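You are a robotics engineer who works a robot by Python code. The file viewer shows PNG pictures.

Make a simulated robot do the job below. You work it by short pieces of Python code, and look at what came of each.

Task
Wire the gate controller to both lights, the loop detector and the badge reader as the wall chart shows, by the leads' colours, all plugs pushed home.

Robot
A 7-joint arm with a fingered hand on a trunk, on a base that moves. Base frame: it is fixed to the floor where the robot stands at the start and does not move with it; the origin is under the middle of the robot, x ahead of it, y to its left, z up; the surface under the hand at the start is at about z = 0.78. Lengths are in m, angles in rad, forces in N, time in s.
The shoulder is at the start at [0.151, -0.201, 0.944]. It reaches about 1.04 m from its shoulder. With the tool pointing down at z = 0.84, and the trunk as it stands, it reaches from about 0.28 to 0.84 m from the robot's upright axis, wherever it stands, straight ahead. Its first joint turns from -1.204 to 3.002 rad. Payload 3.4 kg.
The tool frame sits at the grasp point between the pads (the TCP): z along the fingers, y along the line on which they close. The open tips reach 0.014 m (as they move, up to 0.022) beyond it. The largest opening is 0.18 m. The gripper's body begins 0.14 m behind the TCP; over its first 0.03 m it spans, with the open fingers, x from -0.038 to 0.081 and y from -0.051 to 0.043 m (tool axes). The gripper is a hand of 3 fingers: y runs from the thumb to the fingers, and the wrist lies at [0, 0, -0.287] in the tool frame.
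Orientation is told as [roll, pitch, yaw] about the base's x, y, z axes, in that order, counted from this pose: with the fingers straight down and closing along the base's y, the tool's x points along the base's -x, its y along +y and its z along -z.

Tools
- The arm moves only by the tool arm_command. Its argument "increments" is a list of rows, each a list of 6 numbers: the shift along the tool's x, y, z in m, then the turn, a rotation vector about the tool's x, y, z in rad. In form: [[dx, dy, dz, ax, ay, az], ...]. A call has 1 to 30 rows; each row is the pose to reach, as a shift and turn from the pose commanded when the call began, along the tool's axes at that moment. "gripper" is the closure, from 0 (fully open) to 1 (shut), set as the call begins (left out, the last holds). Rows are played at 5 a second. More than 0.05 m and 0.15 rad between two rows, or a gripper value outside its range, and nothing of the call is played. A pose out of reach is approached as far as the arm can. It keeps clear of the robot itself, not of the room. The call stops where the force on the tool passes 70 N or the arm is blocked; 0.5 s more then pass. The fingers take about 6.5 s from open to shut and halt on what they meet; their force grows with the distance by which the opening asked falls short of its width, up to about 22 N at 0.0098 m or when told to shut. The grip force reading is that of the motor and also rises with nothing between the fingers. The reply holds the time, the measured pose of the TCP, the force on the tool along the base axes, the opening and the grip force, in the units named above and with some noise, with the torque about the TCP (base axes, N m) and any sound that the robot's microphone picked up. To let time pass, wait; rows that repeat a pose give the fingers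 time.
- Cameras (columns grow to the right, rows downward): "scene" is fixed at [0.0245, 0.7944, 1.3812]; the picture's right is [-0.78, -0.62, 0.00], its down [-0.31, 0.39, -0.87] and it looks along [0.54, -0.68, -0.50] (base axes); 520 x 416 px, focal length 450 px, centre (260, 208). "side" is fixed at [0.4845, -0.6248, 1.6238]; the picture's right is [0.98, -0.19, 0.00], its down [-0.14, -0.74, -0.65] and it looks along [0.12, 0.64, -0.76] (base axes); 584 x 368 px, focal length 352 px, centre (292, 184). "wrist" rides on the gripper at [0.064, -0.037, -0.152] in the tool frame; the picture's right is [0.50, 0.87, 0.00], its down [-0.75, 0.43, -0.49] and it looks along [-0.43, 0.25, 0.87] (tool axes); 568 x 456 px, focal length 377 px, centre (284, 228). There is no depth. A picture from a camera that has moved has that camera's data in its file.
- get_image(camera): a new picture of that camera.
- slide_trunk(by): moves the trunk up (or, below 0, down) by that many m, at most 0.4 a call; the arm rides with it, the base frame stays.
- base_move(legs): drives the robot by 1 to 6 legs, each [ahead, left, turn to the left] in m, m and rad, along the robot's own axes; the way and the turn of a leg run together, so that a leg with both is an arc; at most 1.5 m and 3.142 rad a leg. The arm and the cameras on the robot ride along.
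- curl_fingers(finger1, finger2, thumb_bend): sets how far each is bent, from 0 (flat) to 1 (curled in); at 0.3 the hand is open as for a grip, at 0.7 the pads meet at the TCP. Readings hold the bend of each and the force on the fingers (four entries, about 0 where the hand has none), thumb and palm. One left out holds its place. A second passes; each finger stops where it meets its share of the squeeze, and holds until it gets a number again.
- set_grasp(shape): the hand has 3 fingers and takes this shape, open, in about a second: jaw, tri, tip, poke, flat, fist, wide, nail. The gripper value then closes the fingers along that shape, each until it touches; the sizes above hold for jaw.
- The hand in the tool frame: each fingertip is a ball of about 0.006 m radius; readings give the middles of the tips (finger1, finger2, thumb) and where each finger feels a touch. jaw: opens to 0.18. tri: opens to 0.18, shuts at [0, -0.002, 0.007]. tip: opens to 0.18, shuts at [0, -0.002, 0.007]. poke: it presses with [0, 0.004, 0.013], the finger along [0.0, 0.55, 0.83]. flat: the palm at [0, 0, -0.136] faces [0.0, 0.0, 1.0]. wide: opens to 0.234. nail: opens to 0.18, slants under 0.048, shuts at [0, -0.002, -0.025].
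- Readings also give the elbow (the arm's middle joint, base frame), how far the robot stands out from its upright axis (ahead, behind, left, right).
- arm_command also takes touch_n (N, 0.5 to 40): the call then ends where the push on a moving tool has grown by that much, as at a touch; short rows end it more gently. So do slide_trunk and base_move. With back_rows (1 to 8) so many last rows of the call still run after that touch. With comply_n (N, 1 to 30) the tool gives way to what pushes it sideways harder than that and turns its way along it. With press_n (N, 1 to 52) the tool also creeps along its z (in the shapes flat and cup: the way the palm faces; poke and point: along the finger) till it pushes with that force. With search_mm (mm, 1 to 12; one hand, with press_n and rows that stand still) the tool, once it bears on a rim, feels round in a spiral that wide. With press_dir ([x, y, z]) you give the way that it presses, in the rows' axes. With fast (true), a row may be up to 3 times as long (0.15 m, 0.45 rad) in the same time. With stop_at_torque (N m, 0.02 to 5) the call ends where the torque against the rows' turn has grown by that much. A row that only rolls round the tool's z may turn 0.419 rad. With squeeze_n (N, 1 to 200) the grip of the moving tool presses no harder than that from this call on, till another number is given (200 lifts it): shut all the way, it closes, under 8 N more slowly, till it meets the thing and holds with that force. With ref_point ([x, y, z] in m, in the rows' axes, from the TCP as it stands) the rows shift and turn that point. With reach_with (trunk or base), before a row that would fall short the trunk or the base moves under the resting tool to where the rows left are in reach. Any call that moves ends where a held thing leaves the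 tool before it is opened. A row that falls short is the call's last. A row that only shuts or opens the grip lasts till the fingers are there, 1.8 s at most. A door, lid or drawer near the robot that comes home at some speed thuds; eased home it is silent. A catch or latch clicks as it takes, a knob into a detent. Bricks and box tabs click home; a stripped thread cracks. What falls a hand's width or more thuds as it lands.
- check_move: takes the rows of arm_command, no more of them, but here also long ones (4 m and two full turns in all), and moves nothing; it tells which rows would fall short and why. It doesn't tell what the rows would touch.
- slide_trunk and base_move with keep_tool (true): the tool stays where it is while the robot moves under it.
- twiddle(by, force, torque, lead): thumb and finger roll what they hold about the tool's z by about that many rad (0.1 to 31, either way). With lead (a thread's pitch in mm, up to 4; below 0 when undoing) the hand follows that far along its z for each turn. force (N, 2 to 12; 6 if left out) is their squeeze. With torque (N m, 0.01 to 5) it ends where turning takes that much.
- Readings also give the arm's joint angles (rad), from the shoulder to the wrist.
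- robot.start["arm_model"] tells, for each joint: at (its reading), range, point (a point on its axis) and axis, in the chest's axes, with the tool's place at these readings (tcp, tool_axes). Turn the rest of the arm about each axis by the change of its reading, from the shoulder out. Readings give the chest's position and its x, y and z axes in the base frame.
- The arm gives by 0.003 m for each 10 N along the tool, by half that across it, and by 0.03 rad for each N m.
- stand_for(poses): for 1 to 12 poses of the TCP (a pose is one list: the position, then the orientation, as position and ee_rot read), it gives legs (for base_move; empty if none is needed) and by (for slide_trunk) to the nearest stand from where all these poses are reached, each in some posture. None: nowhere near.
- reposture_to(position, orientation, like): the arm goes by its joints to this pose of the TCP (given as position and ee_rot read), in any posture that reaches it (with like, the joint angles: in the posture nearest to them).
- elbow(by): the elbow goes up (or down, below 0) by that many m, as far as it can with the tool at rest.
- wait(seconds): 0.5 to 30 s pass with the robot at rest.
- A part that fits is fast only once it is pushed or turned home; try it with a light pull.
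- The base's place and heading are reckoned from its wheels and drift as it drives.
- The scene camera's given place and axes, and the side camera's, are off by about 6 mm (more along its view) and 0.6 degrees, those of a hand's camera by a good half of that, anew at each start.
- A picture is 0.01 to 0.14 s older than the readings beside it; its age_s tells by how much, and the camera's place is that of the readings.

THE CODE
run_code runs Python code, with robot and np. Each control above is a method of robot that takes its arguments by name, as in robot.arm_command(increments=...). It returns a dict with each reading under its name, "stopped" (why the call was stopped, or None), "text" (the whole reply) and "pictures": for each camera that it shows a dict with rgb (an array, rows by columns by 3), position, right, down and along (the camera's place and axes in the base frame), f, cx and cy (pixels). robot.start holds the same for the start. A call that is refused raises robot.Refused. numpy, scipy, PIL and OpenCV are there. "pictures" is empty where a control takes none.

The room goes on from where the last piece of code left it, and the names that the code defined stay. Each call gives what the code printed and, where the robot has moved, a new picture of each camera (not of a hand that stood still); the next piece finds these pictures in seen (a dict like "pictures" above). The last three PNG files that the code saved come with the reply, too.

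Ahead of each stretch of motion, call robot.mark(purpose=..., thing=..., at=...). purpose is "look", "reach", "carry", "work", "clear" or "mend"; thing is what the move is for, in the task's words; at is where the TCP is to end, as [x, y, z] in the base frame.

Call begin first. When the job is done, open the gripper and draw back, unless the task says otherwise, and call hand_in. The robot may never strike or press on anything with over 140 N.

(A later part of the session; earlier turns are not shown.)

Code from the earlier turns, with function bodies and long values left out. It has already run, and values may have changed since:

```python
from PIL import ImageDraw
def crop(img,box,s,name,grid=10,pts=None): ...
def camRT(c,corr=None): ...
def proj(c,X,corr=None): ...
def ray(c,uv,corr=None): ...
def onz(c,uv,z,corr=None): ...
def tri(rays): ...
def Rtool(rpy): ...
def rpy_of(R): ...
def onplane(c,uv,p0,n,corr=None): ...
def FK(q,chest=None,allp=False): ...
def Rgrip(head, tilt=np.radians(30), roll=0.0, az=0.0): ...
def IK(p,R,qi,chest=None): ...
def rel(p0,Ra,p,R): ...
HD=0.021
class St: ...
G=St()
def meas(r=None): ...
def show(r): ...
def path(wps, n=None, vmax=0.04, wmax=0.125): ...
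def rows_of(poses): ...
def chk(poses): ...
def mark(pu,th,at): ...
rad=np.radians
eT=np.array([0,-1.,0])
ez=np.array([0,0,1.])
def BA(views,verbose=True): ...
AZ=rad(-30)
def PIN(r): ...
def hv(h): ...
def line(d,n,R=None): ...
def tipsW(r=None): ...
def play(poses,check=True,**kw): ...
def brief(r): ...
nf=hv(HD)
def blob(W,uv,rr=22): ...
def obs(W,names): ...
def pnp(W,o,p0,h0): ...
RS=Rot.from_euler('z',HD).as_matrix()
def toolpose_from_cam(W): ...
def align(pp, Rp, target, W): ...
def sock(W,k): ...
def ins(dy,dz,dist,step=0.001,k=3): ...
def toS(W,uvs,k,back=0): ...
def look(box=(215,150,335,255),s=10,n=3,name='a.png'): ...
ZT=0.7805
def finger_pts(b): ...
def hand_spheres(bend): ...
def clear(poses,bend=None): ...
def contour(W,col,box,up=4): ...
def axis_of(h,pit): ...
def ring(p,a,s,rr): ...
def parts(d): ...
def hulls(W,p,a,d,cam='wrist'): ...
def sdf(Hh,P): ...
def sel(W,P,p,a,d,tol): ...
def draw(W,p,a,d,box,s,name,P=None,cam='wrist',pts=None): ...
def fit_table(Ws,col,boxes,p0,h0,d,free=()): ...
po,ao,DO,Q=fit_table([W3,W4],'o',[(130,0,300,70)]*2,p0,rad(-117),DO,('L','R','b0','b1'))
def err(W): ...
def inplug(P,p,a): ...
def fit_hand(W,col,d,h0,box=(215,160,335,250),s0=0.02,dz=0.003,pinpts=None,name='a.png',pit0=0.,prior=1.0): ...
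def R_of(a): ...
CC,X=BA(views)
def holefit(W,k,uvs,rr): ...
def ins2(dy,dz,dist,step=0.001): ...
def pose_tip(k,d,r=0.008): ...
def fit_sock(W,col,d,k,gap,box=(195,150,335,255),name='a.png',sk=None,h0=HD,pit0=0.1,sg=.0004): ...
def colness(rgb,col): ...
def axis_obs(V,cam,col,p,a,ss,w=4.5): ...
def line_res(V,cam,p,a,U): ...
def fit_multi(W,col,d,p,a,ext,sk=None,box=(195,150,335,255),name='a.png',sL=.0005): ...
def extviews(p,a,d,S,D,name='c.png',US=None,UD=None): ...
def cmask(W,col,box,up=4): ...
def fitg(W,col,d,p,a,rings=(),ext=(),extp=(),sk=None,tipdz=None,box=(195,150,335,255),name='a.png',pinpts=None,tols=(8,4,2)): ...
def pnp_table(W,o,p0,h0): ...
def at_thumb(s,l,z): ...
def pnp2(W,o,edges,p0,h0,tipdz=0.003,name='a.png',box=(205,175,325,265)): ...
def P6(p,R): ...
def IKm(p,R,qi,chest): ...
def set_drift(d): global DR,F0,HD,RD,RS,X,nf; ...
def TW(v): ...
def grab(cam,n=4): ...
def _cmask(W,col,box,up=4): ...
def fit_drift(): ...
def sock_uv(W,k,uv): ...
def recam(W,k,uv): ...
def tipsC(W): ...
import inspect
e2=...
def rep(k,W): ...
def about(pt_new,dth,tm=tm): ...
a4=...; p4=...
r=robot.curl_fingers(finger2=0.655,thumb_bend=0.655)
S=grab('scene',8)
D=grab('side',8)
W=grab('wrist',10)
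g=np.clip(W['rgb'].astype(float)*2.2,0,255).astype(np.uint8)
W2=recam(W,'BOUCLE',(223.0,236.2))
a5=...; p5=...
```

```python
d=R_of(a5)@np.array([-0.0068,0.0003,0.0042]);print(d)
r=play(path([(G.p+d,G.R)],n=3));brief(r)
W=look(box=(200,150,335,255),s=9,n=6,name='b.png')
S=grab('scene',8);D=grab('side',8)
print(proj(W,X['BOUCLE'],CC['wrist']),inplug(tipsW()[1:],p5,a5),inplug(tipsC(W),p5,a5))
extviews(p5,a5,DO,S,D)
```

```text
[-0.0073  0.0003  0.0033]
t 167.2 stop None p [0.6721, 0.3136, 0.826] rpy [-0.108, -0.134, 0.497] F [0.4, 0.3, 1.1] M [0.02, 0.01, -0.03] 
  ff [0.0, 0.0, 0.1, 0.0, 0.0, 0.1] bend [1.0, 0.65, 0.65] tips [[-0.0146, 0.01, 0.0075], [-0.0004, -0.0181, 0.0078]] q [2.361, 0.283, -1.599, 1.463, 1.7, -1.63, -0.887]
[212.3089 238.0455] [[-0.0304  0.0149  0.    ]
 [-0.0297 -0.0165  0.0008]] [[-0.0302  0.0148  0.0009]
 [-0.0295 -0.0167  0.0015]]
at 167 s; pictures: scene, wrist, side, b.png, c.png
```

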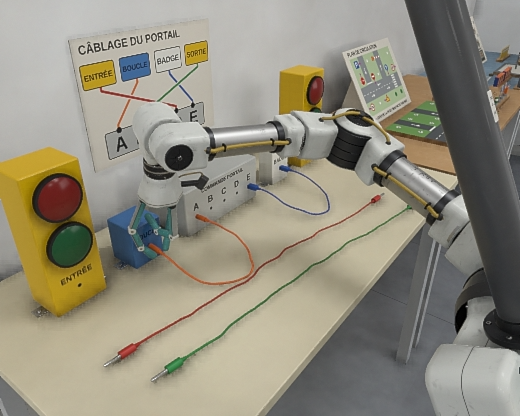

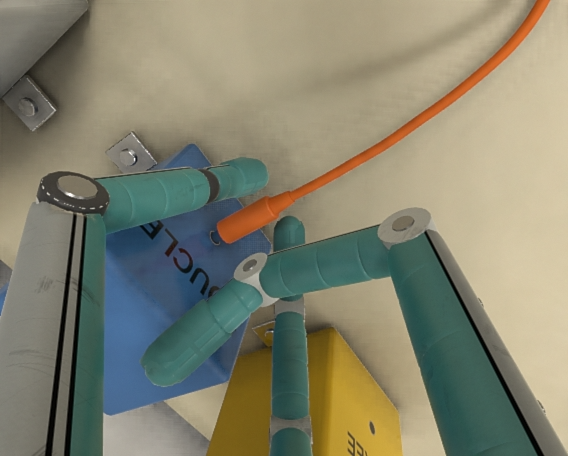

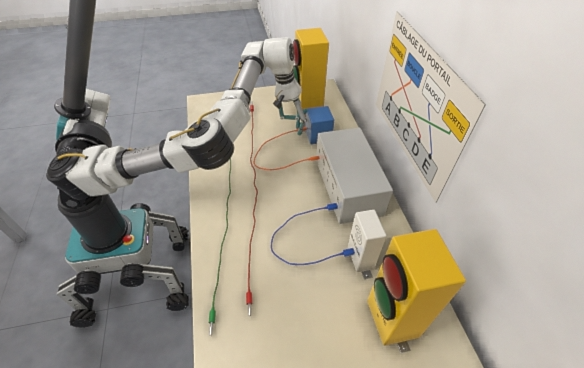

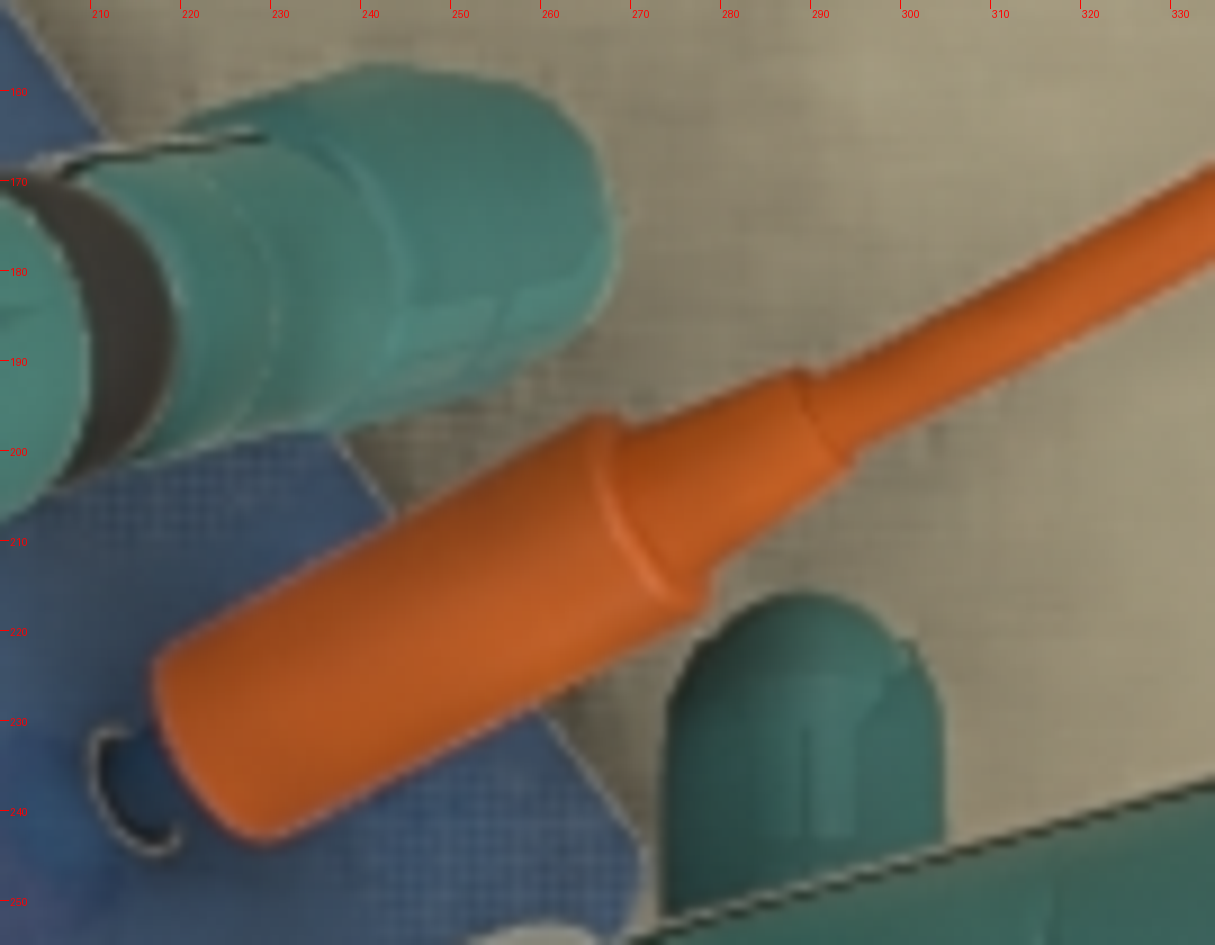

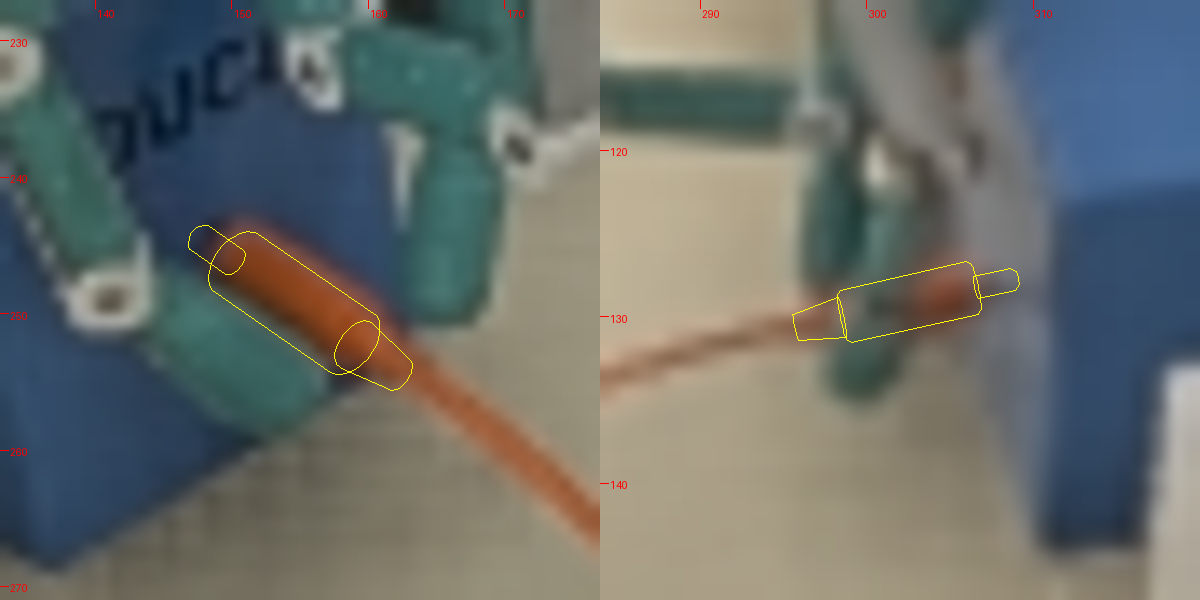

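```python
S=grab('scene',14);D=grab('side',14)
W2=recam(W,'BOUCLE',(215.3,237.8))
p5,a5=fitg(W2,'o',DO,p5,a5,rings=[('b0',[(268.5,200),(269.7,206),(272.5,211),(275.5,215)]),('b1',[(289,193),(290.5,197),(293.8,201)])],sk=X['BOUCLE']+np.array([0,0,-.0005]),tols=(10,5,2))
def nomtips(b2,bT):
    return np.array([e*finger_pts(b)[-1][0]+ez*finger_pts(b)[-1][1] for e,b in ((e2,b2),(eT,bT))])
print(nomtips(.655,.655),nomtips(.69,.69))
TO=np.array([[-0.0149,0.0089,0.0076],[-0.0002,-0.0176,0.0076]])
pm,Rm=toolpose_from_cam(W2);T=pm+TO@Rm.T;print(inplug(T,p5,a5))
def ext2(V,cam,p,a,d,T,box,s,name,off=(0,0),rt=.0065):
    im=crop(V,box,s,name,grid=5);dr=ImageDraw.Draw(im);b=np.array(box[:2])-off
    for Hh in hulls(V,p,a,d,cam):
        q=(Hh.points[Hh.vertices]-b)*s;dr.line([tuple(x) for x in np.r_[q,q[:1]]],fill=(255,255,0))
    for t in T:
        c=proj(V,t,CC[cam]);rr=np.linalg.norm(proj(V,t+np.array(V['right'])*rt,CC[cam])-c)*s;c=(c-b)*s
        dr.ellipse([c[0]-rr,c[1]-rr,c[0]+rr,c[1]+rr],outline=(255,0,255))
    im.save(name)
ext2(S,'scene',p5,a5,DO,T,(140,236,176,264),30,'b.png',off=(.5,-.8))
ext2(D,'side',p5,a5,DO,T,(286,118,314,140),38,'c.png',off=(0,-.4))
```

```text
cam shift [ 0.0011 -0.0008  0.0005]
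front [0.712  0.3134 0.8234] head,pitch [-0.0475  7.1852] L [0.0286] sd [0.0004 0.0002 0.0005 0.0104 0.0267] [] 
 tips [[-0.0294  0.0148  0.0012]
 [-0.0286 -0.0167  0.0018]]
[[-0.0141  0.0082  0.0072]
 [ 0.     -0.0163  0.0072]] [[-0.0072  0.0041  0.007 ]
 [ 0.     -0.0083  0.007 ]]
[[-0.0286  0.0139  0.0011]
 [-0.0291 -0.0164  0.002 ]]
at 167 s; pictures: a.png, b.png, c.png
```

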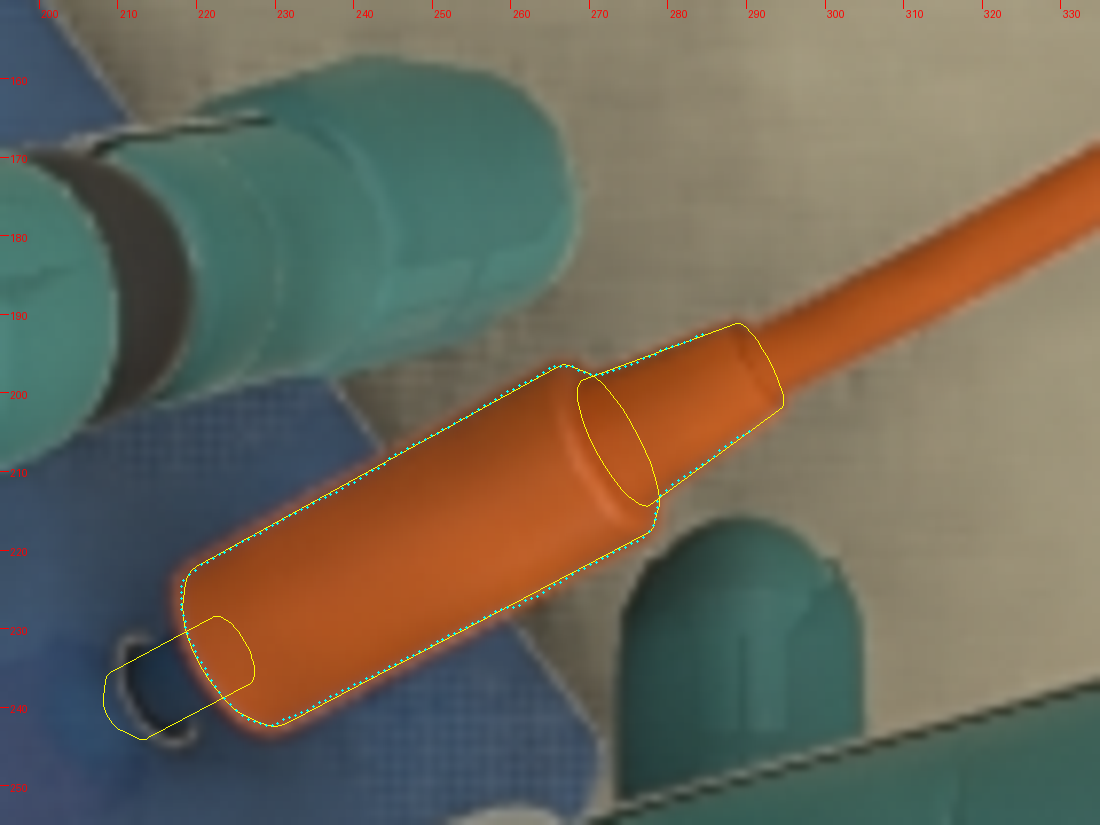

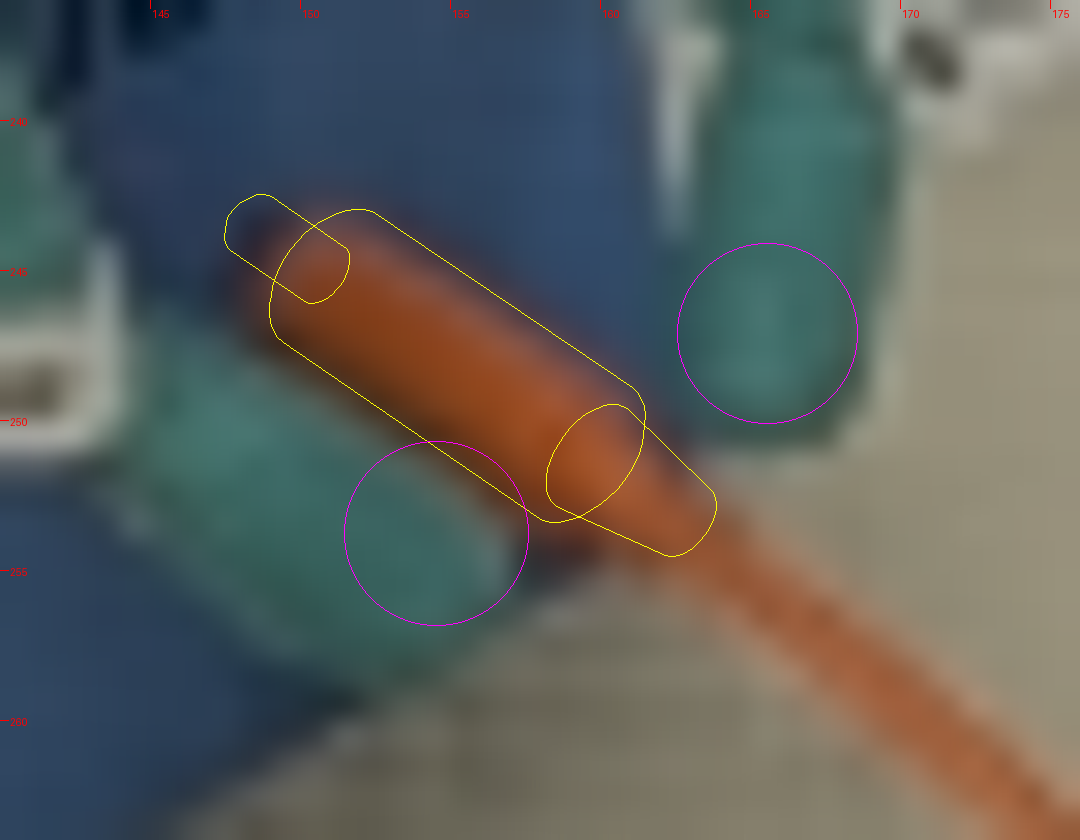

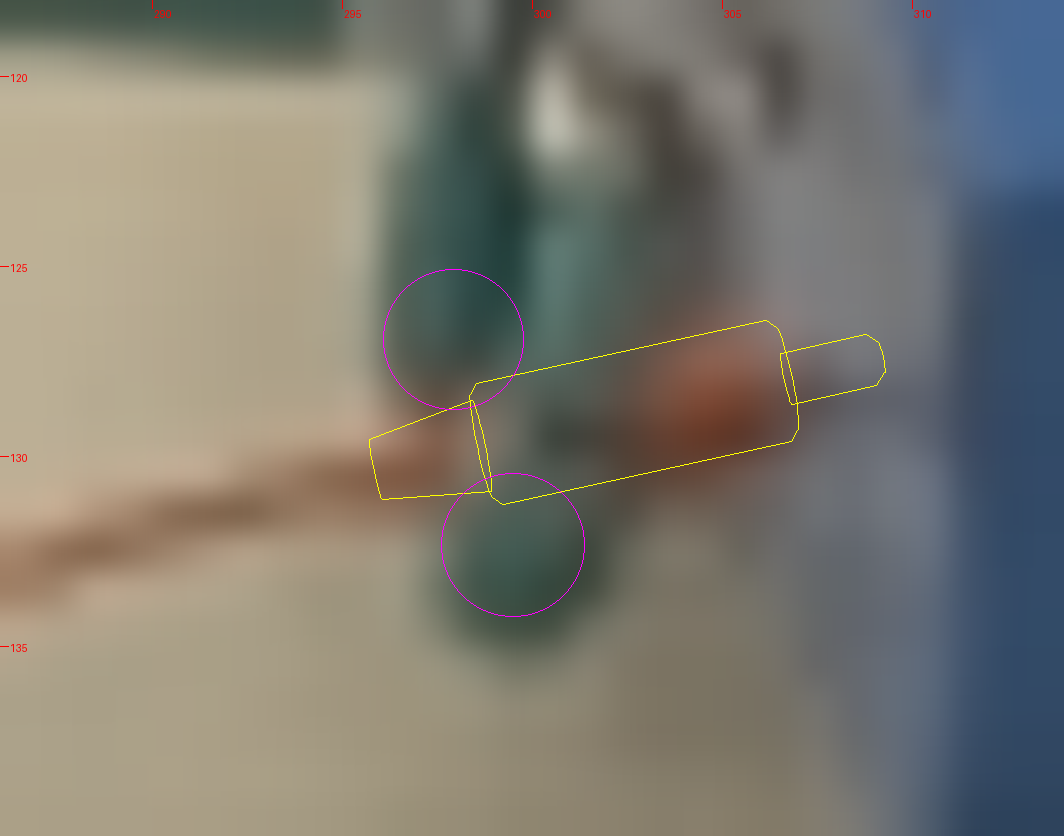

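```python
r=robot.curl_fingers(finger2=0.695,thumb_bend=0.695);G.last=r;brief(r)
W=look(box=(200,150,335,255),s=9);rep('BOUCLE',W)
```

```text
t 168.3 stop None p [0.6723, 0.3138, 0.8259] rpy [-0.108, -0.134, 0.497] F [0.2, -0.3, 0.4] M [0.0, 0.01, -0.02] 
  ff [0.0, 4.7, 0.0, 0.0, 4.5, 0.0] bend [1.0, 0.69, 0.69] tips [[-0.0084, 0.0045, 0.0066], [0.0012, -0.009, 0.0071]] q [2.361, 0.283, -1.599, 1.463, 1.7, -1.63, -0.888]
   mean force : [0.06, 0.31, -0.01]
   touch : [None, [-0.0071, 0.0005, 0.0057], [-0.0021, -0.0048, 0.0071]]
tips [[-0.0383  0.0091 -0.0047]
 [-0.0407 -0.0073 -0.005 ]] [[-0.0382  0.009  -0.0039]
 [-0.0406 -0.0073 -0.0043]] sep 0.01657286939549091
 n 1 [ 0.0005 -0.0041  0.0011] at [-0.0378  0.005  -0.0035]
 n 2 [ 0.001   0.0052 -0.    ] at [-0.0397 -0.002  -0.005 ]
at 168 s; pictures: scene, wrist, side, a.png
```

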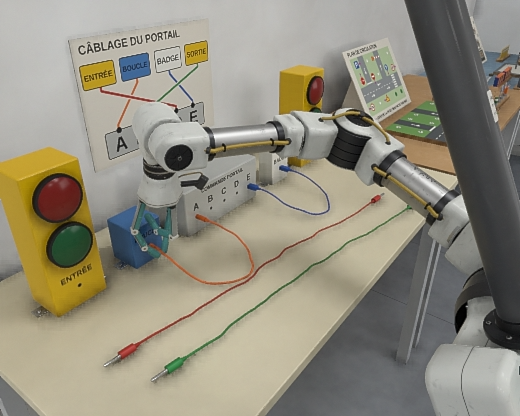

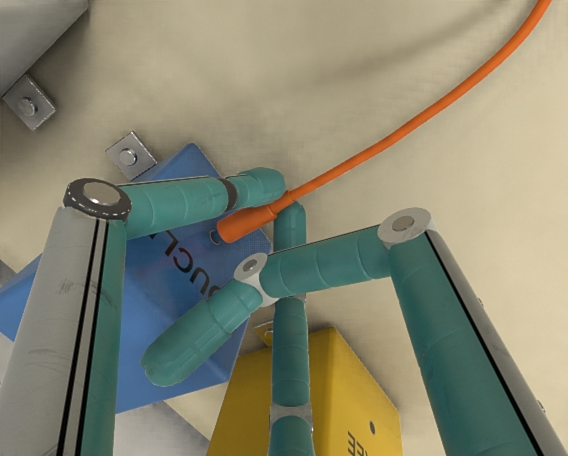

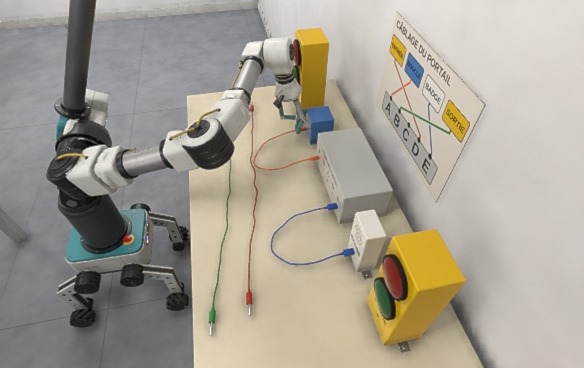

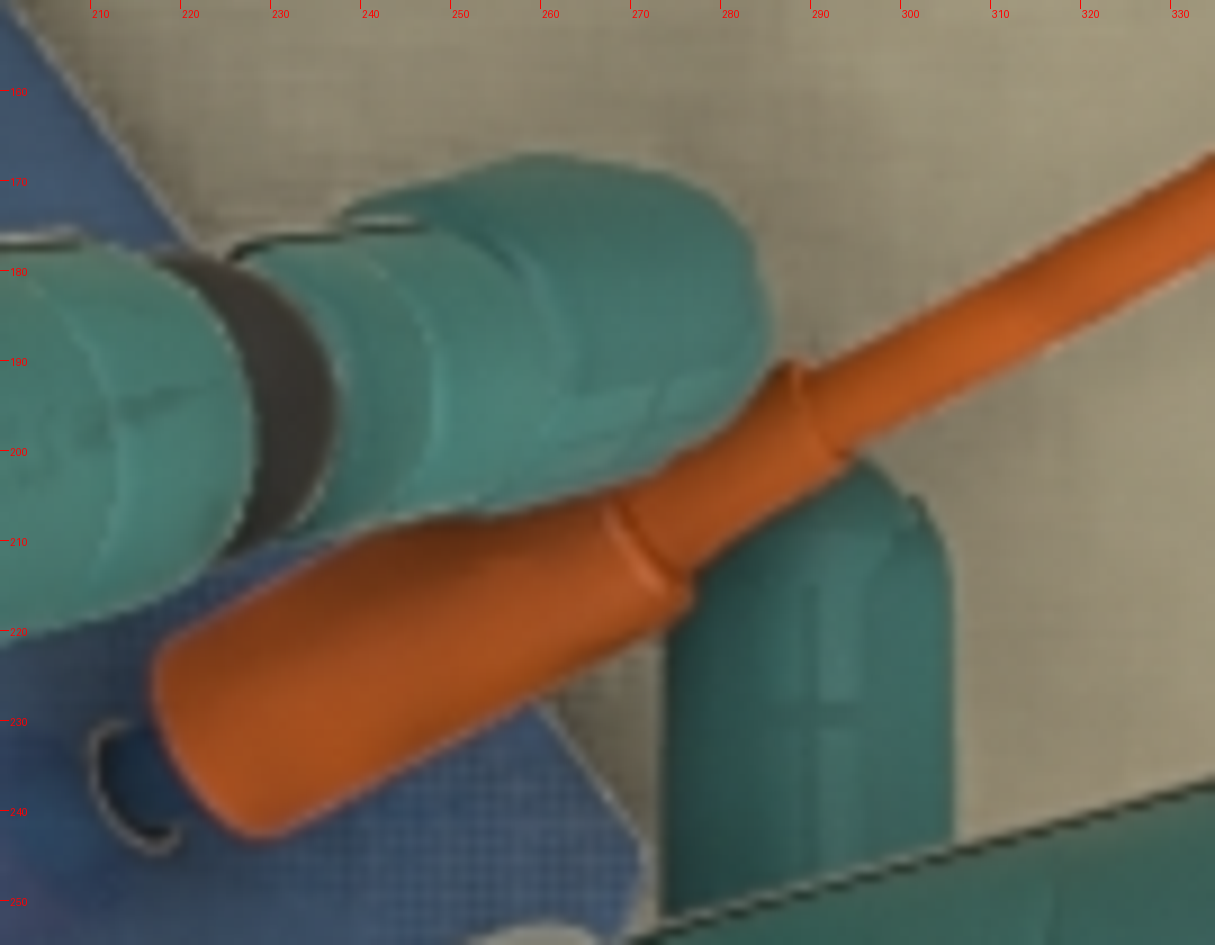

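```python
ds=[(0.0006,-.0003,.0012),(0.0014,-.0007,.0028),(0.0023,-.001,.004)]+[(x,-.001,.0044) for x in np.arange(0.0035,0.0141,0.0015)]
ps=[(G.p+RS@np.array(d),G.R) for d in ds]
mark('work','orange plug into the loop detector',ps[-1][0])
r=play(ps,touch_n=17);brief(r)
W=look(box=(200,150,335,255),s=9);rep('BOUCLE',W)
```

```text
t 170.9 stop None p [0.6808, 0.3137, 0.8306] rpy [-0.104, -0.128, 0.499] F [-13.2, -1.3, -1.1] M [-0.01, 0.11, -0.05] 
  ff [0.0, 7.7, 0.0, 0.0, 8.6, 0.0] bend [1.0, 0.7, 0.67] tips [[-0.0058, 0.0042, 0.0069], [0.0001, -0.0113, 0.007]] q [2.365, 0.26, -1.607, 1.403, 1.712, -1.632, -0.927]
   touch : [None, [-0.0081, 0.0, 0.0067], [-0.0027, -0.0106, 0.0065]]
   heard : snap
tips [[-0.032   0.0074 -0.0006]
 [-0.0303 -0.0091  0.0001]] [[-0.032   0.0075 -0.0014]
 [-0.0302 -0.009  -0.0007]] sep 0.016585234396896527
 n 1 [ 0.0039 -0.0027  0.0009] at [-0.0281  0.0047  0.0003]
 n 2 [0.0021 0.0019 0.0008] at [-0.0282 -0.0071  0.0009]
at 171 s; pictures: scene, wrist, side, a.png
```

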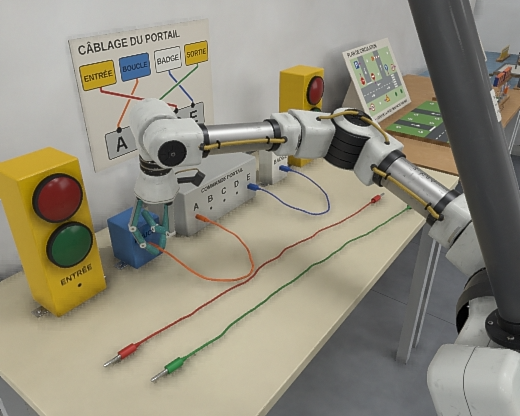

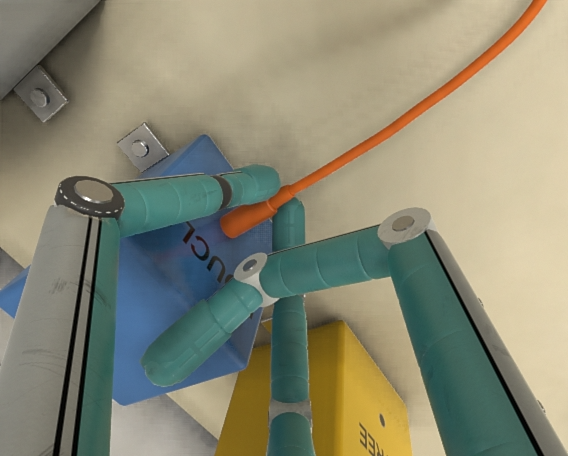

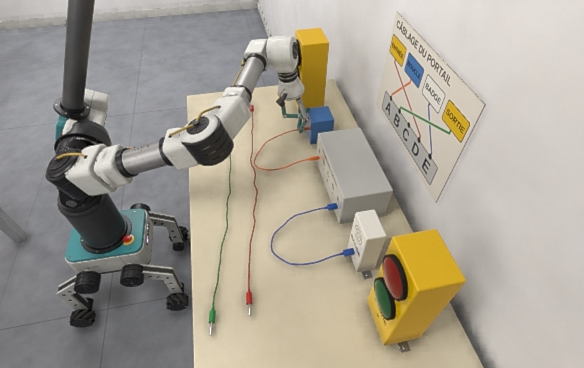

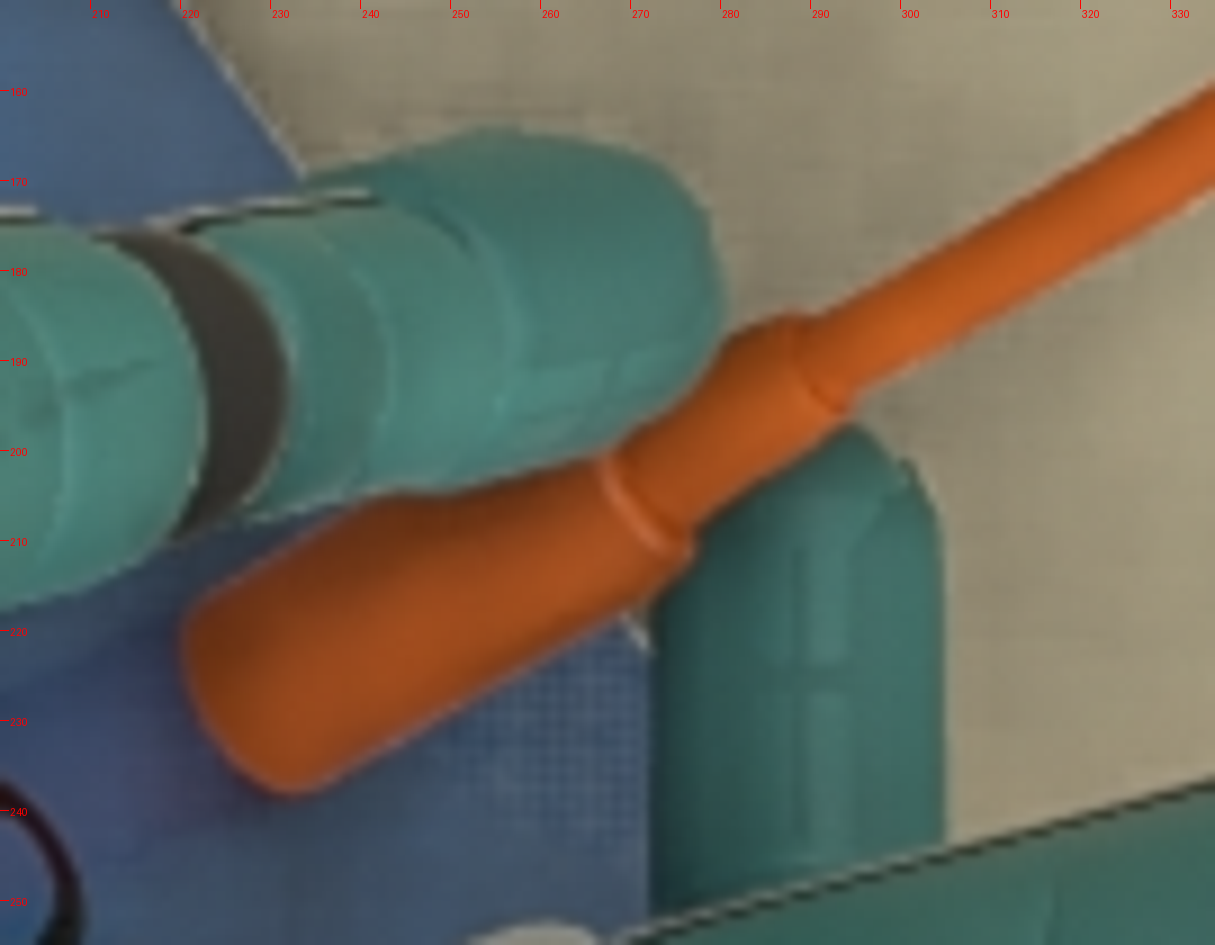

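```python
r=play(line(-nf*0.009,4));brief(r)
mark('clear','orange plug at the loop detector',G.p)
r=robot.curl_fingers(finger2=0.63,thumb_bend=0.63);G.last=r;brief(r)
W=look(box=(200,150,335,255),s=7)
S=grab('scene',10);D=grab('side',10)
crop(S,(90,325,210,395),10,'b.png');crop(D,(215,85,275,135),18,'c.png',grid=5)
```

```text
t 172.4 stop None p [0.6776, 0.3123, 0.8285] rpy [-0.105, -0.133, 0.497] F [-0.4, 1.1, -0.2] M [-0.01, 0.01, 0.0] 
  ff [0.0, 3.2, 0.0, 0.0, 2.8, 0.0] bend [1.0, 0.68, 0.69] tips [[-0.0086, 0.0055, 0.007], [-0.0005, -0.0068, 0.0058]] q [2.367, 0.276, -1.604, 1.438, 1.705, -1.628, -0.906]
   touch : [None, [-0.0074, 0.0012, 0.005], [-0.0034, -0.0041, 0.0046]]
t 173.2 stop None p [0.6776, 0.3118, 0.8288] rpy [-0.105, -0.133, 0.497] F [-0.2, 0.4, -0.2] M [-0.01, 0.0, -0.02] 
  ff [0.1, 0.0, 0.1, 0.1, 0.1, 0.1] bend [1.0, 0.63, 0.63] tips [[-0.0203, 0.012, 0.006], [-0.0005, -0.0218, 0.0073]] q [2.367, 0.276, -1.604, 1.438, 1.705, -1.63, -0.906]
   mean force : [-0.02, 0.27, -0.39]
at 173 s; pictures: scene, wrist, side, a.png, b.png, c.png
```

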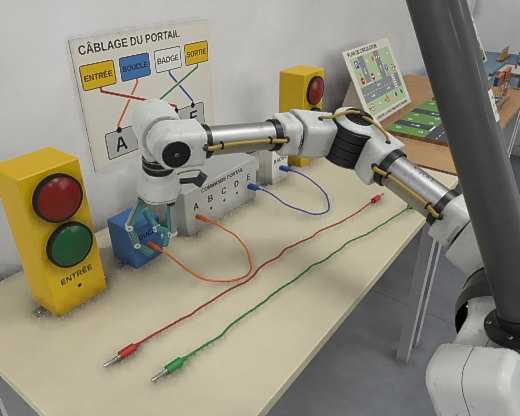

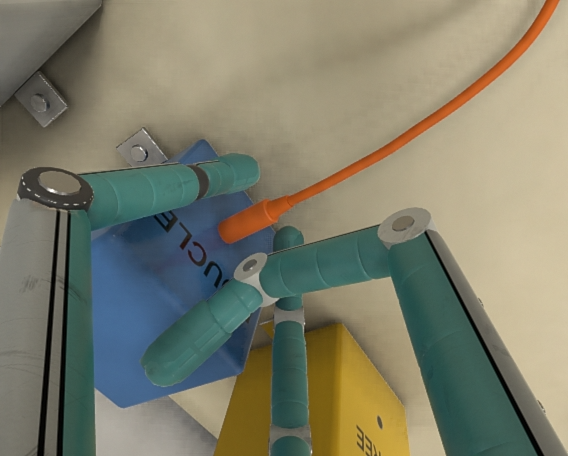

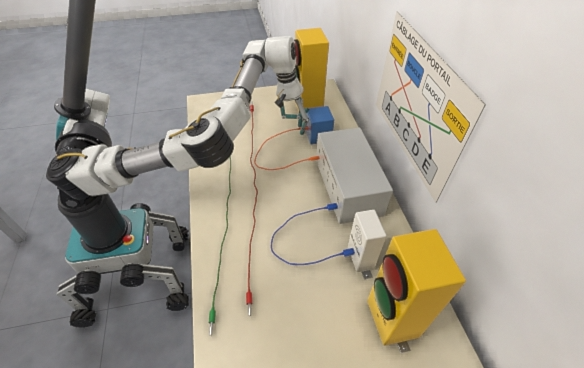

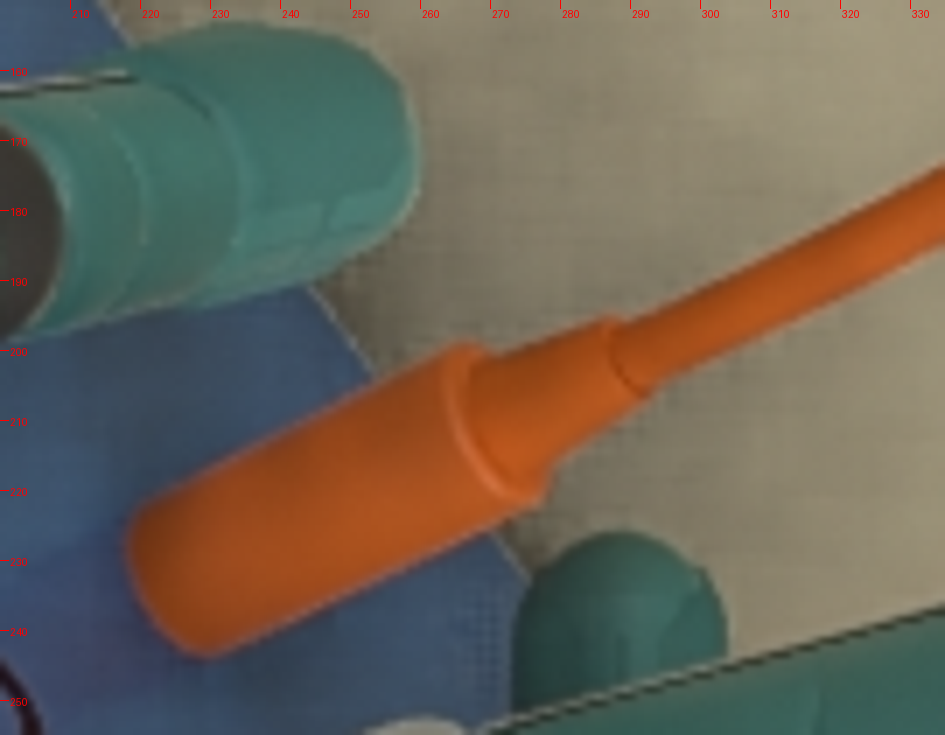

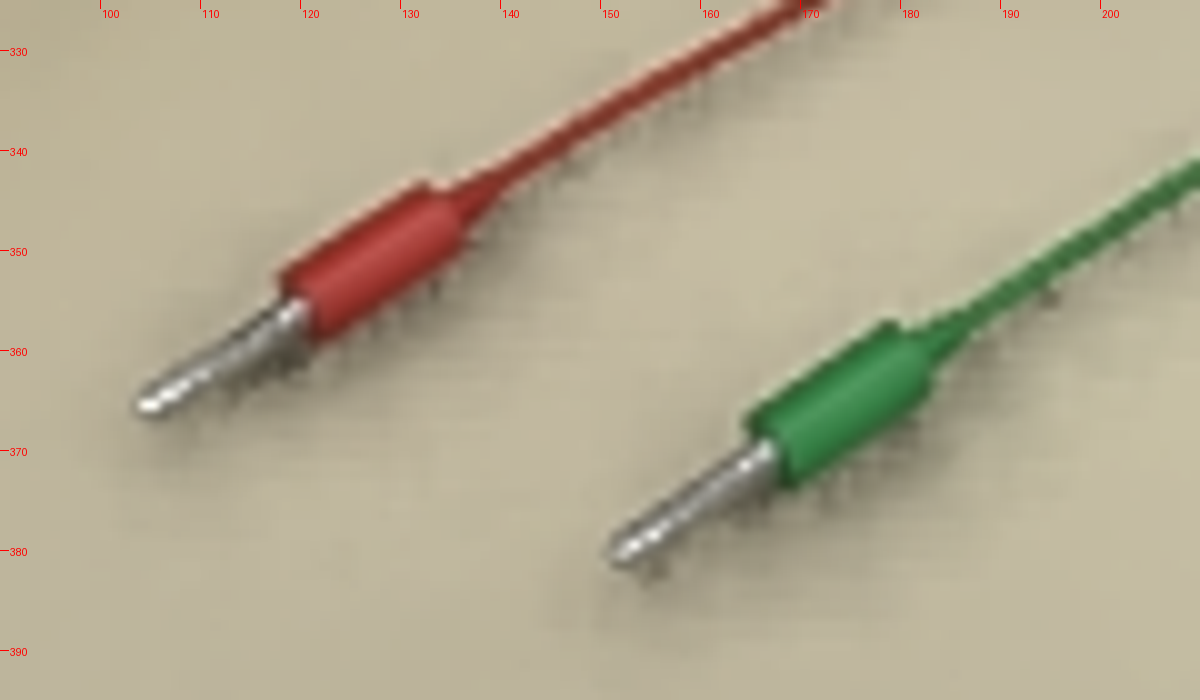

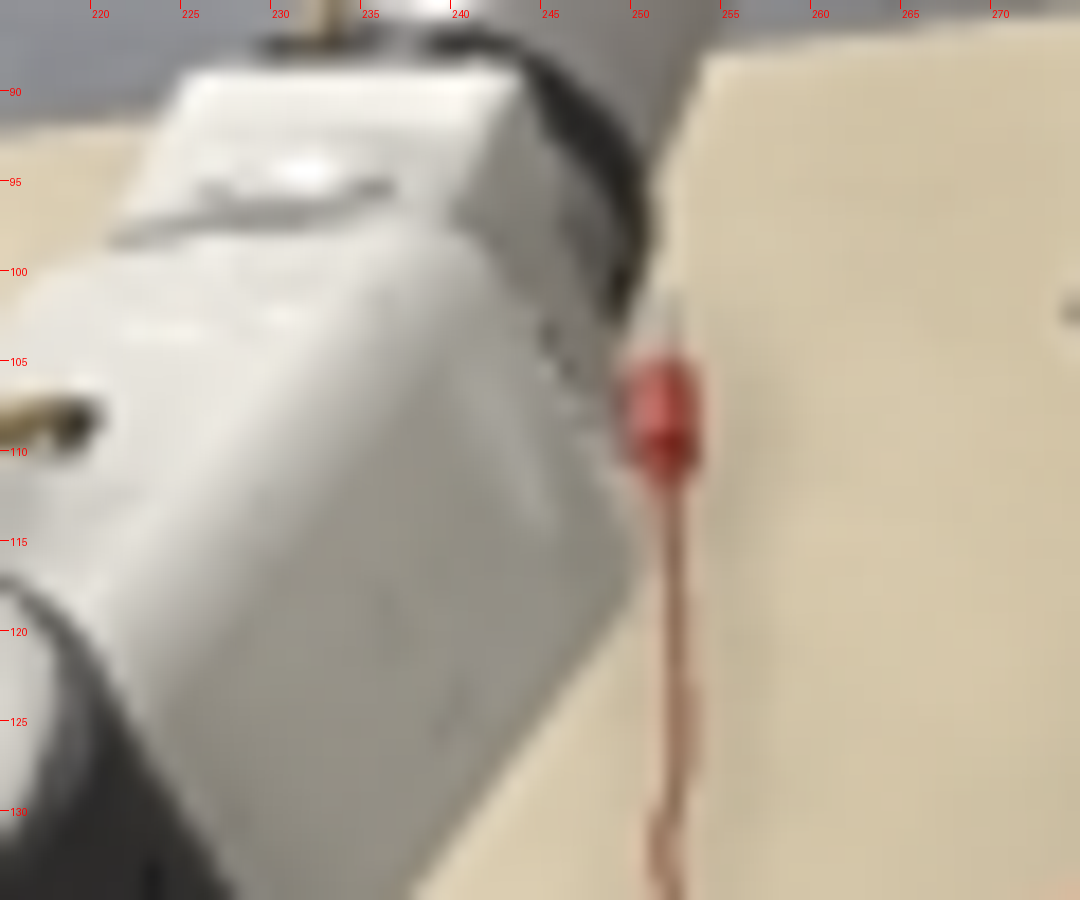

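```python
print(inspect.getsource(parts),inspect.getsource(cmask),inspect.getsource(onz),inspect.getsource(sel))
DJ=dict(L=.032,R=.0077,b0=.0040,b1=.0027,bl=.010,pl=.028,pr=.0031)
P=np.array([onz(S,uv,ZT+.0077,CC['scene']) for uv in [(103.8,366.1),(120.3,355.6),(134.3,346.4),(150,337.3)]]);print(P)
hd=np.arctan2(*(P[0]-P[2])[[1,0]]);print(np.degrees(hd),np.linalg.norm(np.diff(P,axis=0),axis=1))
pr_,ar_=P[1],hv(hd)
draw(S,pr_,ar_,DJ,(95,330,155,375),18,'a.png',cam='scene')
TC=np.array([-0.0034,-0.0016,0.007])   # closed pinch centre
def hand_at(c,R): return c-R@TC,R
for t in (14,18,22,26,30):
    R=Rgrip(HD,rad(t),0,AZ)
    ps=[hand_at(X['ENTREE']+RS@np.array([x,0,.001]),R) for x in (-.038,-.030)]
    print(t,clear(ps[:1],[1,.7,.7]),clear(ps[1:],[1,.7,.7]),clear(ps[:1],[1,.64,.64]),chk(ps)[0],chk([hand_at(pr_-ar_*.038,Rgrip(hd,rad(t),0,AZ))])[0])
print(np.degrees(AZ), np.degrees(np.arctan2(*(G.R@(e2-eT))[[1,0]])))
```

```text
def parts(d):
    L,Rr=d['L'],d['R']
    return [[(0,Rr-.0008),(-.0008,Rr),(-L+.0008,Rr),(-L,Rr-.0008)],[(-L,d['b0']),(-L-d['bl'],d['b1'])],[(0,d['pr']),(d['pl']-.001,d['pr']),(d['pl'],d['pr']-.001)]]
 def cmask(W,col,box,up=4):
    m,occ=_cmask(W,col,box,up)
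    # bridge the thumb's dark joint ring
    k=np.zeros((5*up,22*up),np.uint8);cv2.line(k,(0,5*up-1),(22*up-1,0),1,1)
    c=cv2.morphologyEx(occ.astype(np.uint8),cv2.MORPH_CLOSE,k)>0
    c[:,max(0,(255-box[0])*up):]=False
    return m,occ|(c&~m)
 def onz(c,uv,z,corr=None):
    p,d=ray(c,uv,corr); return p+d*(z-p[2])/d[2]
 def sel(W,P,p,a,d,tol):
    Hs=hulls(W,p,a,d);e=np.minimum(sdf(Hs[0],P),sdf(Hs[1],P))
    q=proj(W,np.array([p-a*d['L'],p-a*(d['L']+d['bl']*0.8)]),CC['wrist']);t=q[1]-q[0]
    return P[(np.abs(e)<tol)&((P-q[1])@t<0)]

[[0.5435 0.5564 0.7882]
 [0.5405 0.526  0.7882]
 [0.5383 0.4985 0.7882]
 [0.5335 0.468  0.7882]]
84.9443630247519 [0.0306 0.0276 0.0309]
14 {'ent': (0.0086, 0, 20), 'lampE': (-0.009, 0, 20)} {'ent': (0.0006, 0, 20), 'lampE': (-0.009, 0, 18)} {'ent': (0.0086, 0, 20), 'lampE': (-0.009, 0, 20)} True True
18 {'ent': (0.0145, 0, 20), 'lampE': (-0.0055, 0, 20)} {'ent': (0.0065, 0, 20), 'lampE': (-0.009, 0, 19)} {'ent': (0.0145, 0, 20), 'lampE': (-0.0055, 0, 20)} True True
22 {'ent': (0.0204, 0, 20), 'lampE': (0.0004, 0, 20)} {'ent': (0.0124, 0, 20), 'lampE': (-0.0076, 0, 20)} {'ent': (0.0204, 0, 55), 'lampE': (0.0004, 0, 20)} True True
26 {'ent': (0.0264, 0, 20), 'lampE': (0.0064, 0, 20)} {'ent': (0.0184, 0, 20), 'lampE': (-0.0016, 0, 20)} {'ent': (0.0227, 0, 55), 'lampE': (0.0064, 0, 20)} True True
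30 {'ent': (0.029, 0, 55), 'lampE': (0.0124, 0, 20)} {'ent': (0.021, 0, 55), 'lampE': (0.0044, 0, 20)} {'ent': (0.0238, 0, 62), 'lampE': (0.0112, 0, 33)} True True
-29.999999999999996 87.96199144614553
at 173 s; pictures: scene, wrist, side, a.png
```

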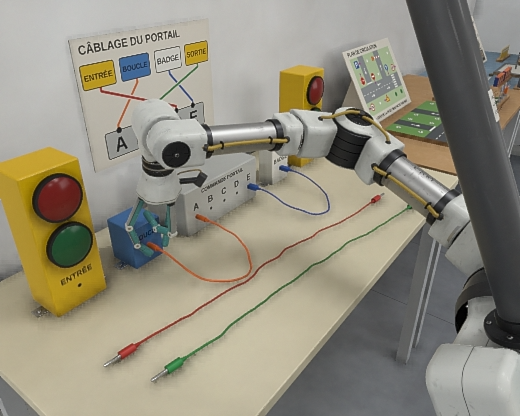

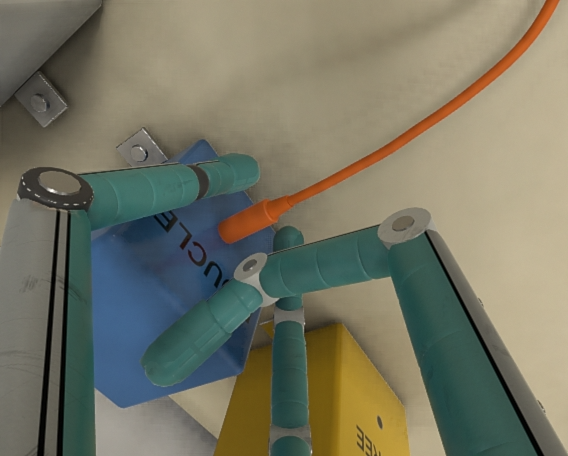

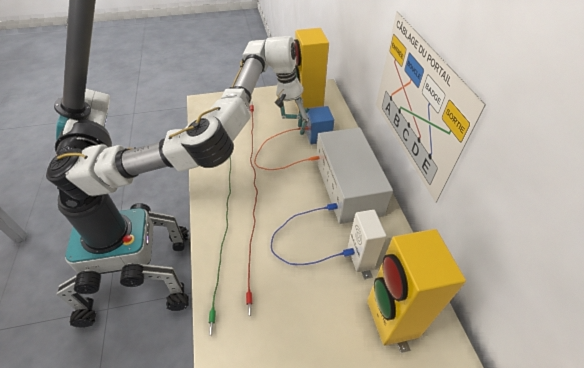

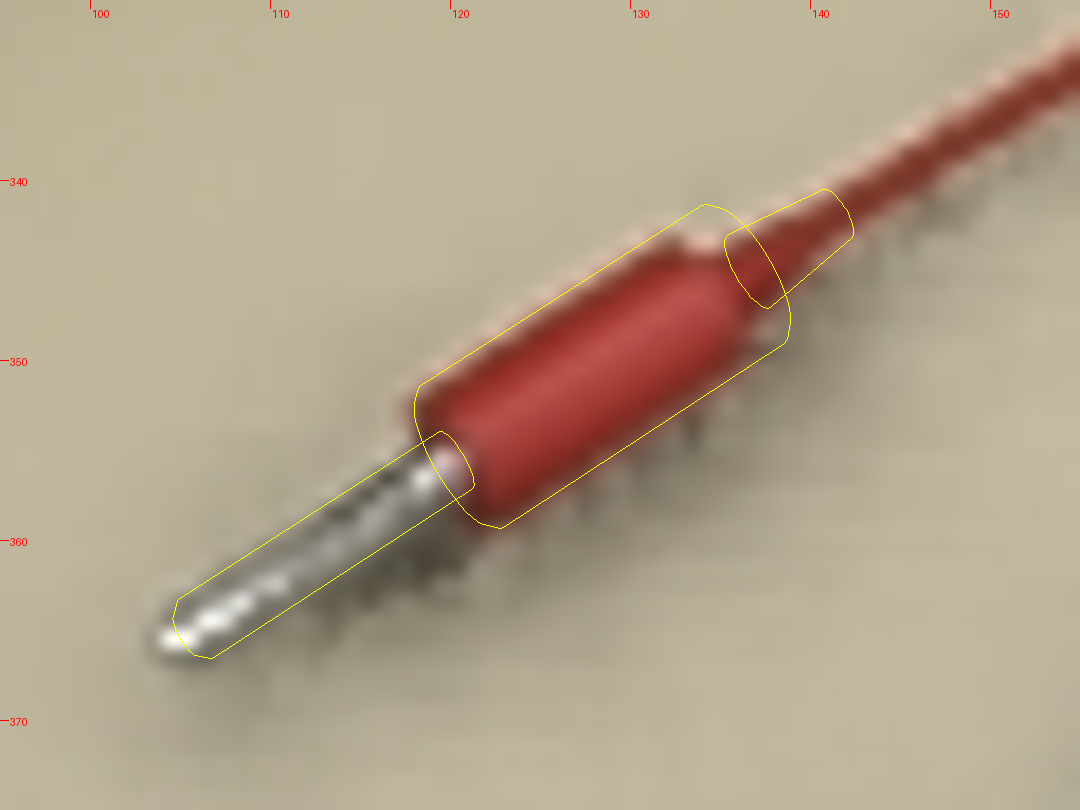

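```python
for r_ in G.log:
    if abs(r_['t']-133.8)<.2 or abs(r_['t']-49.3)<.2 or abs(r_['t']-97.7)<.2:
        p,R=meas(r_);print(r_['t'],tipsW(r_)[1:,2],'closed z',(p+R@TC)[2])
DJ.update(L=.0285,R=.0075,pl=.030)
pr_=pr_+ar_*.0005
Rg=Rgrip(hd,rad(33),0,AZ)
cg=pr_-ar_*(DJ['L']+.006);cg[2]=.7892
pg=cg-Rg@TC
pre=pg+ez*.022-ar_*.004
ps=path([(G.p+np.array([-.012,0,.028]),None),(np.array([.60,.39,.875]),None),(pre+ez*.025-ar_*.012,Rg),(pre,Rg)])
ps0=path([(G.p+np.array([-.012,0,.028]),G.R),(np.array([.60,.39,.875]),None),(pre+ez*.025-ar_*.012,Rg),(pre,Rg)])
print(len(ps0),clear(ps0),chk(ps0),clear([(G.p,G.R)]))
```

```text
49.3 [0.792  0.7911] closed z 0.787223112564564
97.7 [0.7912 0.7888] closed z 0.7864724166085281
133.8 [0.7918 0.7899] closed z 0.7874135648691263
17 {'boucle': (0.0102, 0, 34)} (True, 'every row is in reach\nfingertips at the last pose, as now bent (base frame): [[0.536, 0.48, 0.898], [0.517, 0.497, 0.816], [0.556, 0.493, 0.816]]') {'boucle': (0.0066, 0, 34)}
at 173 s; pictures: scene, wrist, side
```

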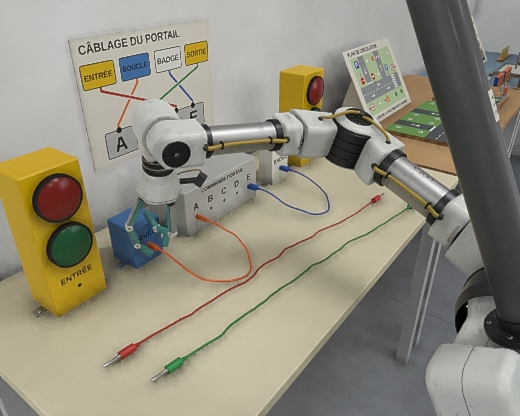

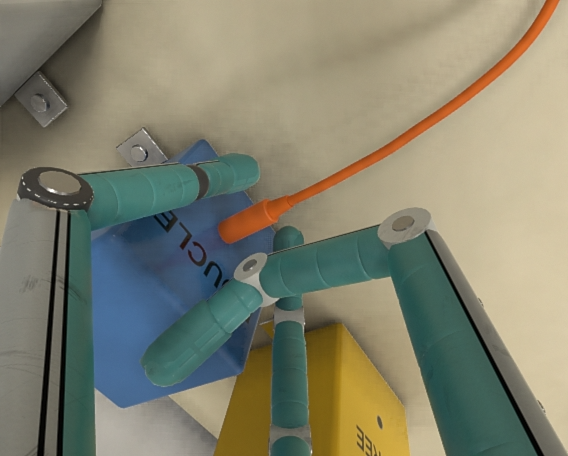

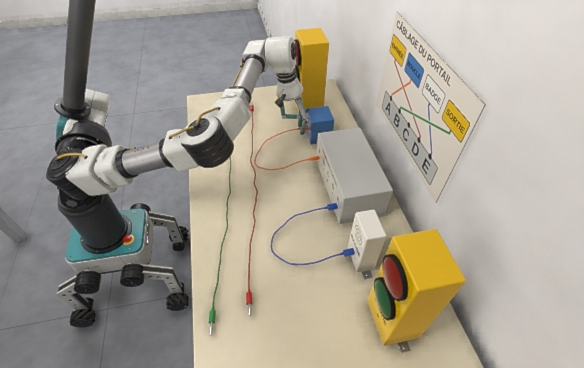

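```python
mark('reach','red lead, left plug',pg)
r=play(ps0);brief(r)
W=look(box=(190,120,370,270),s=6.5,n=5,name='b.png')
p6,a6,DJ2,Q=fit_table([W],'r',[(200,130,360,260)],pr_,hd,DJ,free=('L','R','b0','b1'))
draw(W,p6,a6,DJ2,(190,120,370,270),6.5,'a.png',Q);print(err(W))
```

```text
t 177.2 stop None p [0.5354, 0.482, 0.8155] rpy [-0.314, -0.493, 2.08] F [0.1, -0.2, -0.3] M [0.02, -0.02, -0.01] 
  ff [0.0, 0.0, 0.0, 0.0, 0.0, 0.0] bend [1.0, 0.63, 0.63] tips [[-0.0203, 0.012, 0.006], [-0.0005, -0.0218, 0.0073]] q [2.129, 0.412, -1.353, 1.913, 1.705, -1.206, -2.047]
[0.5667 0.72  ] head 83.0183248107022 {'L': np.float64(0.2255), 'R': np.float64(0.0054), 'b0': np.float64(0.0038), 'b1': np.float64(0.0024)} rms 1.0608146743519482
[ 0.0014  0.0003 -0.0006]
at 177 s; pictures: scene, wrist, side, b.png, a.png
```

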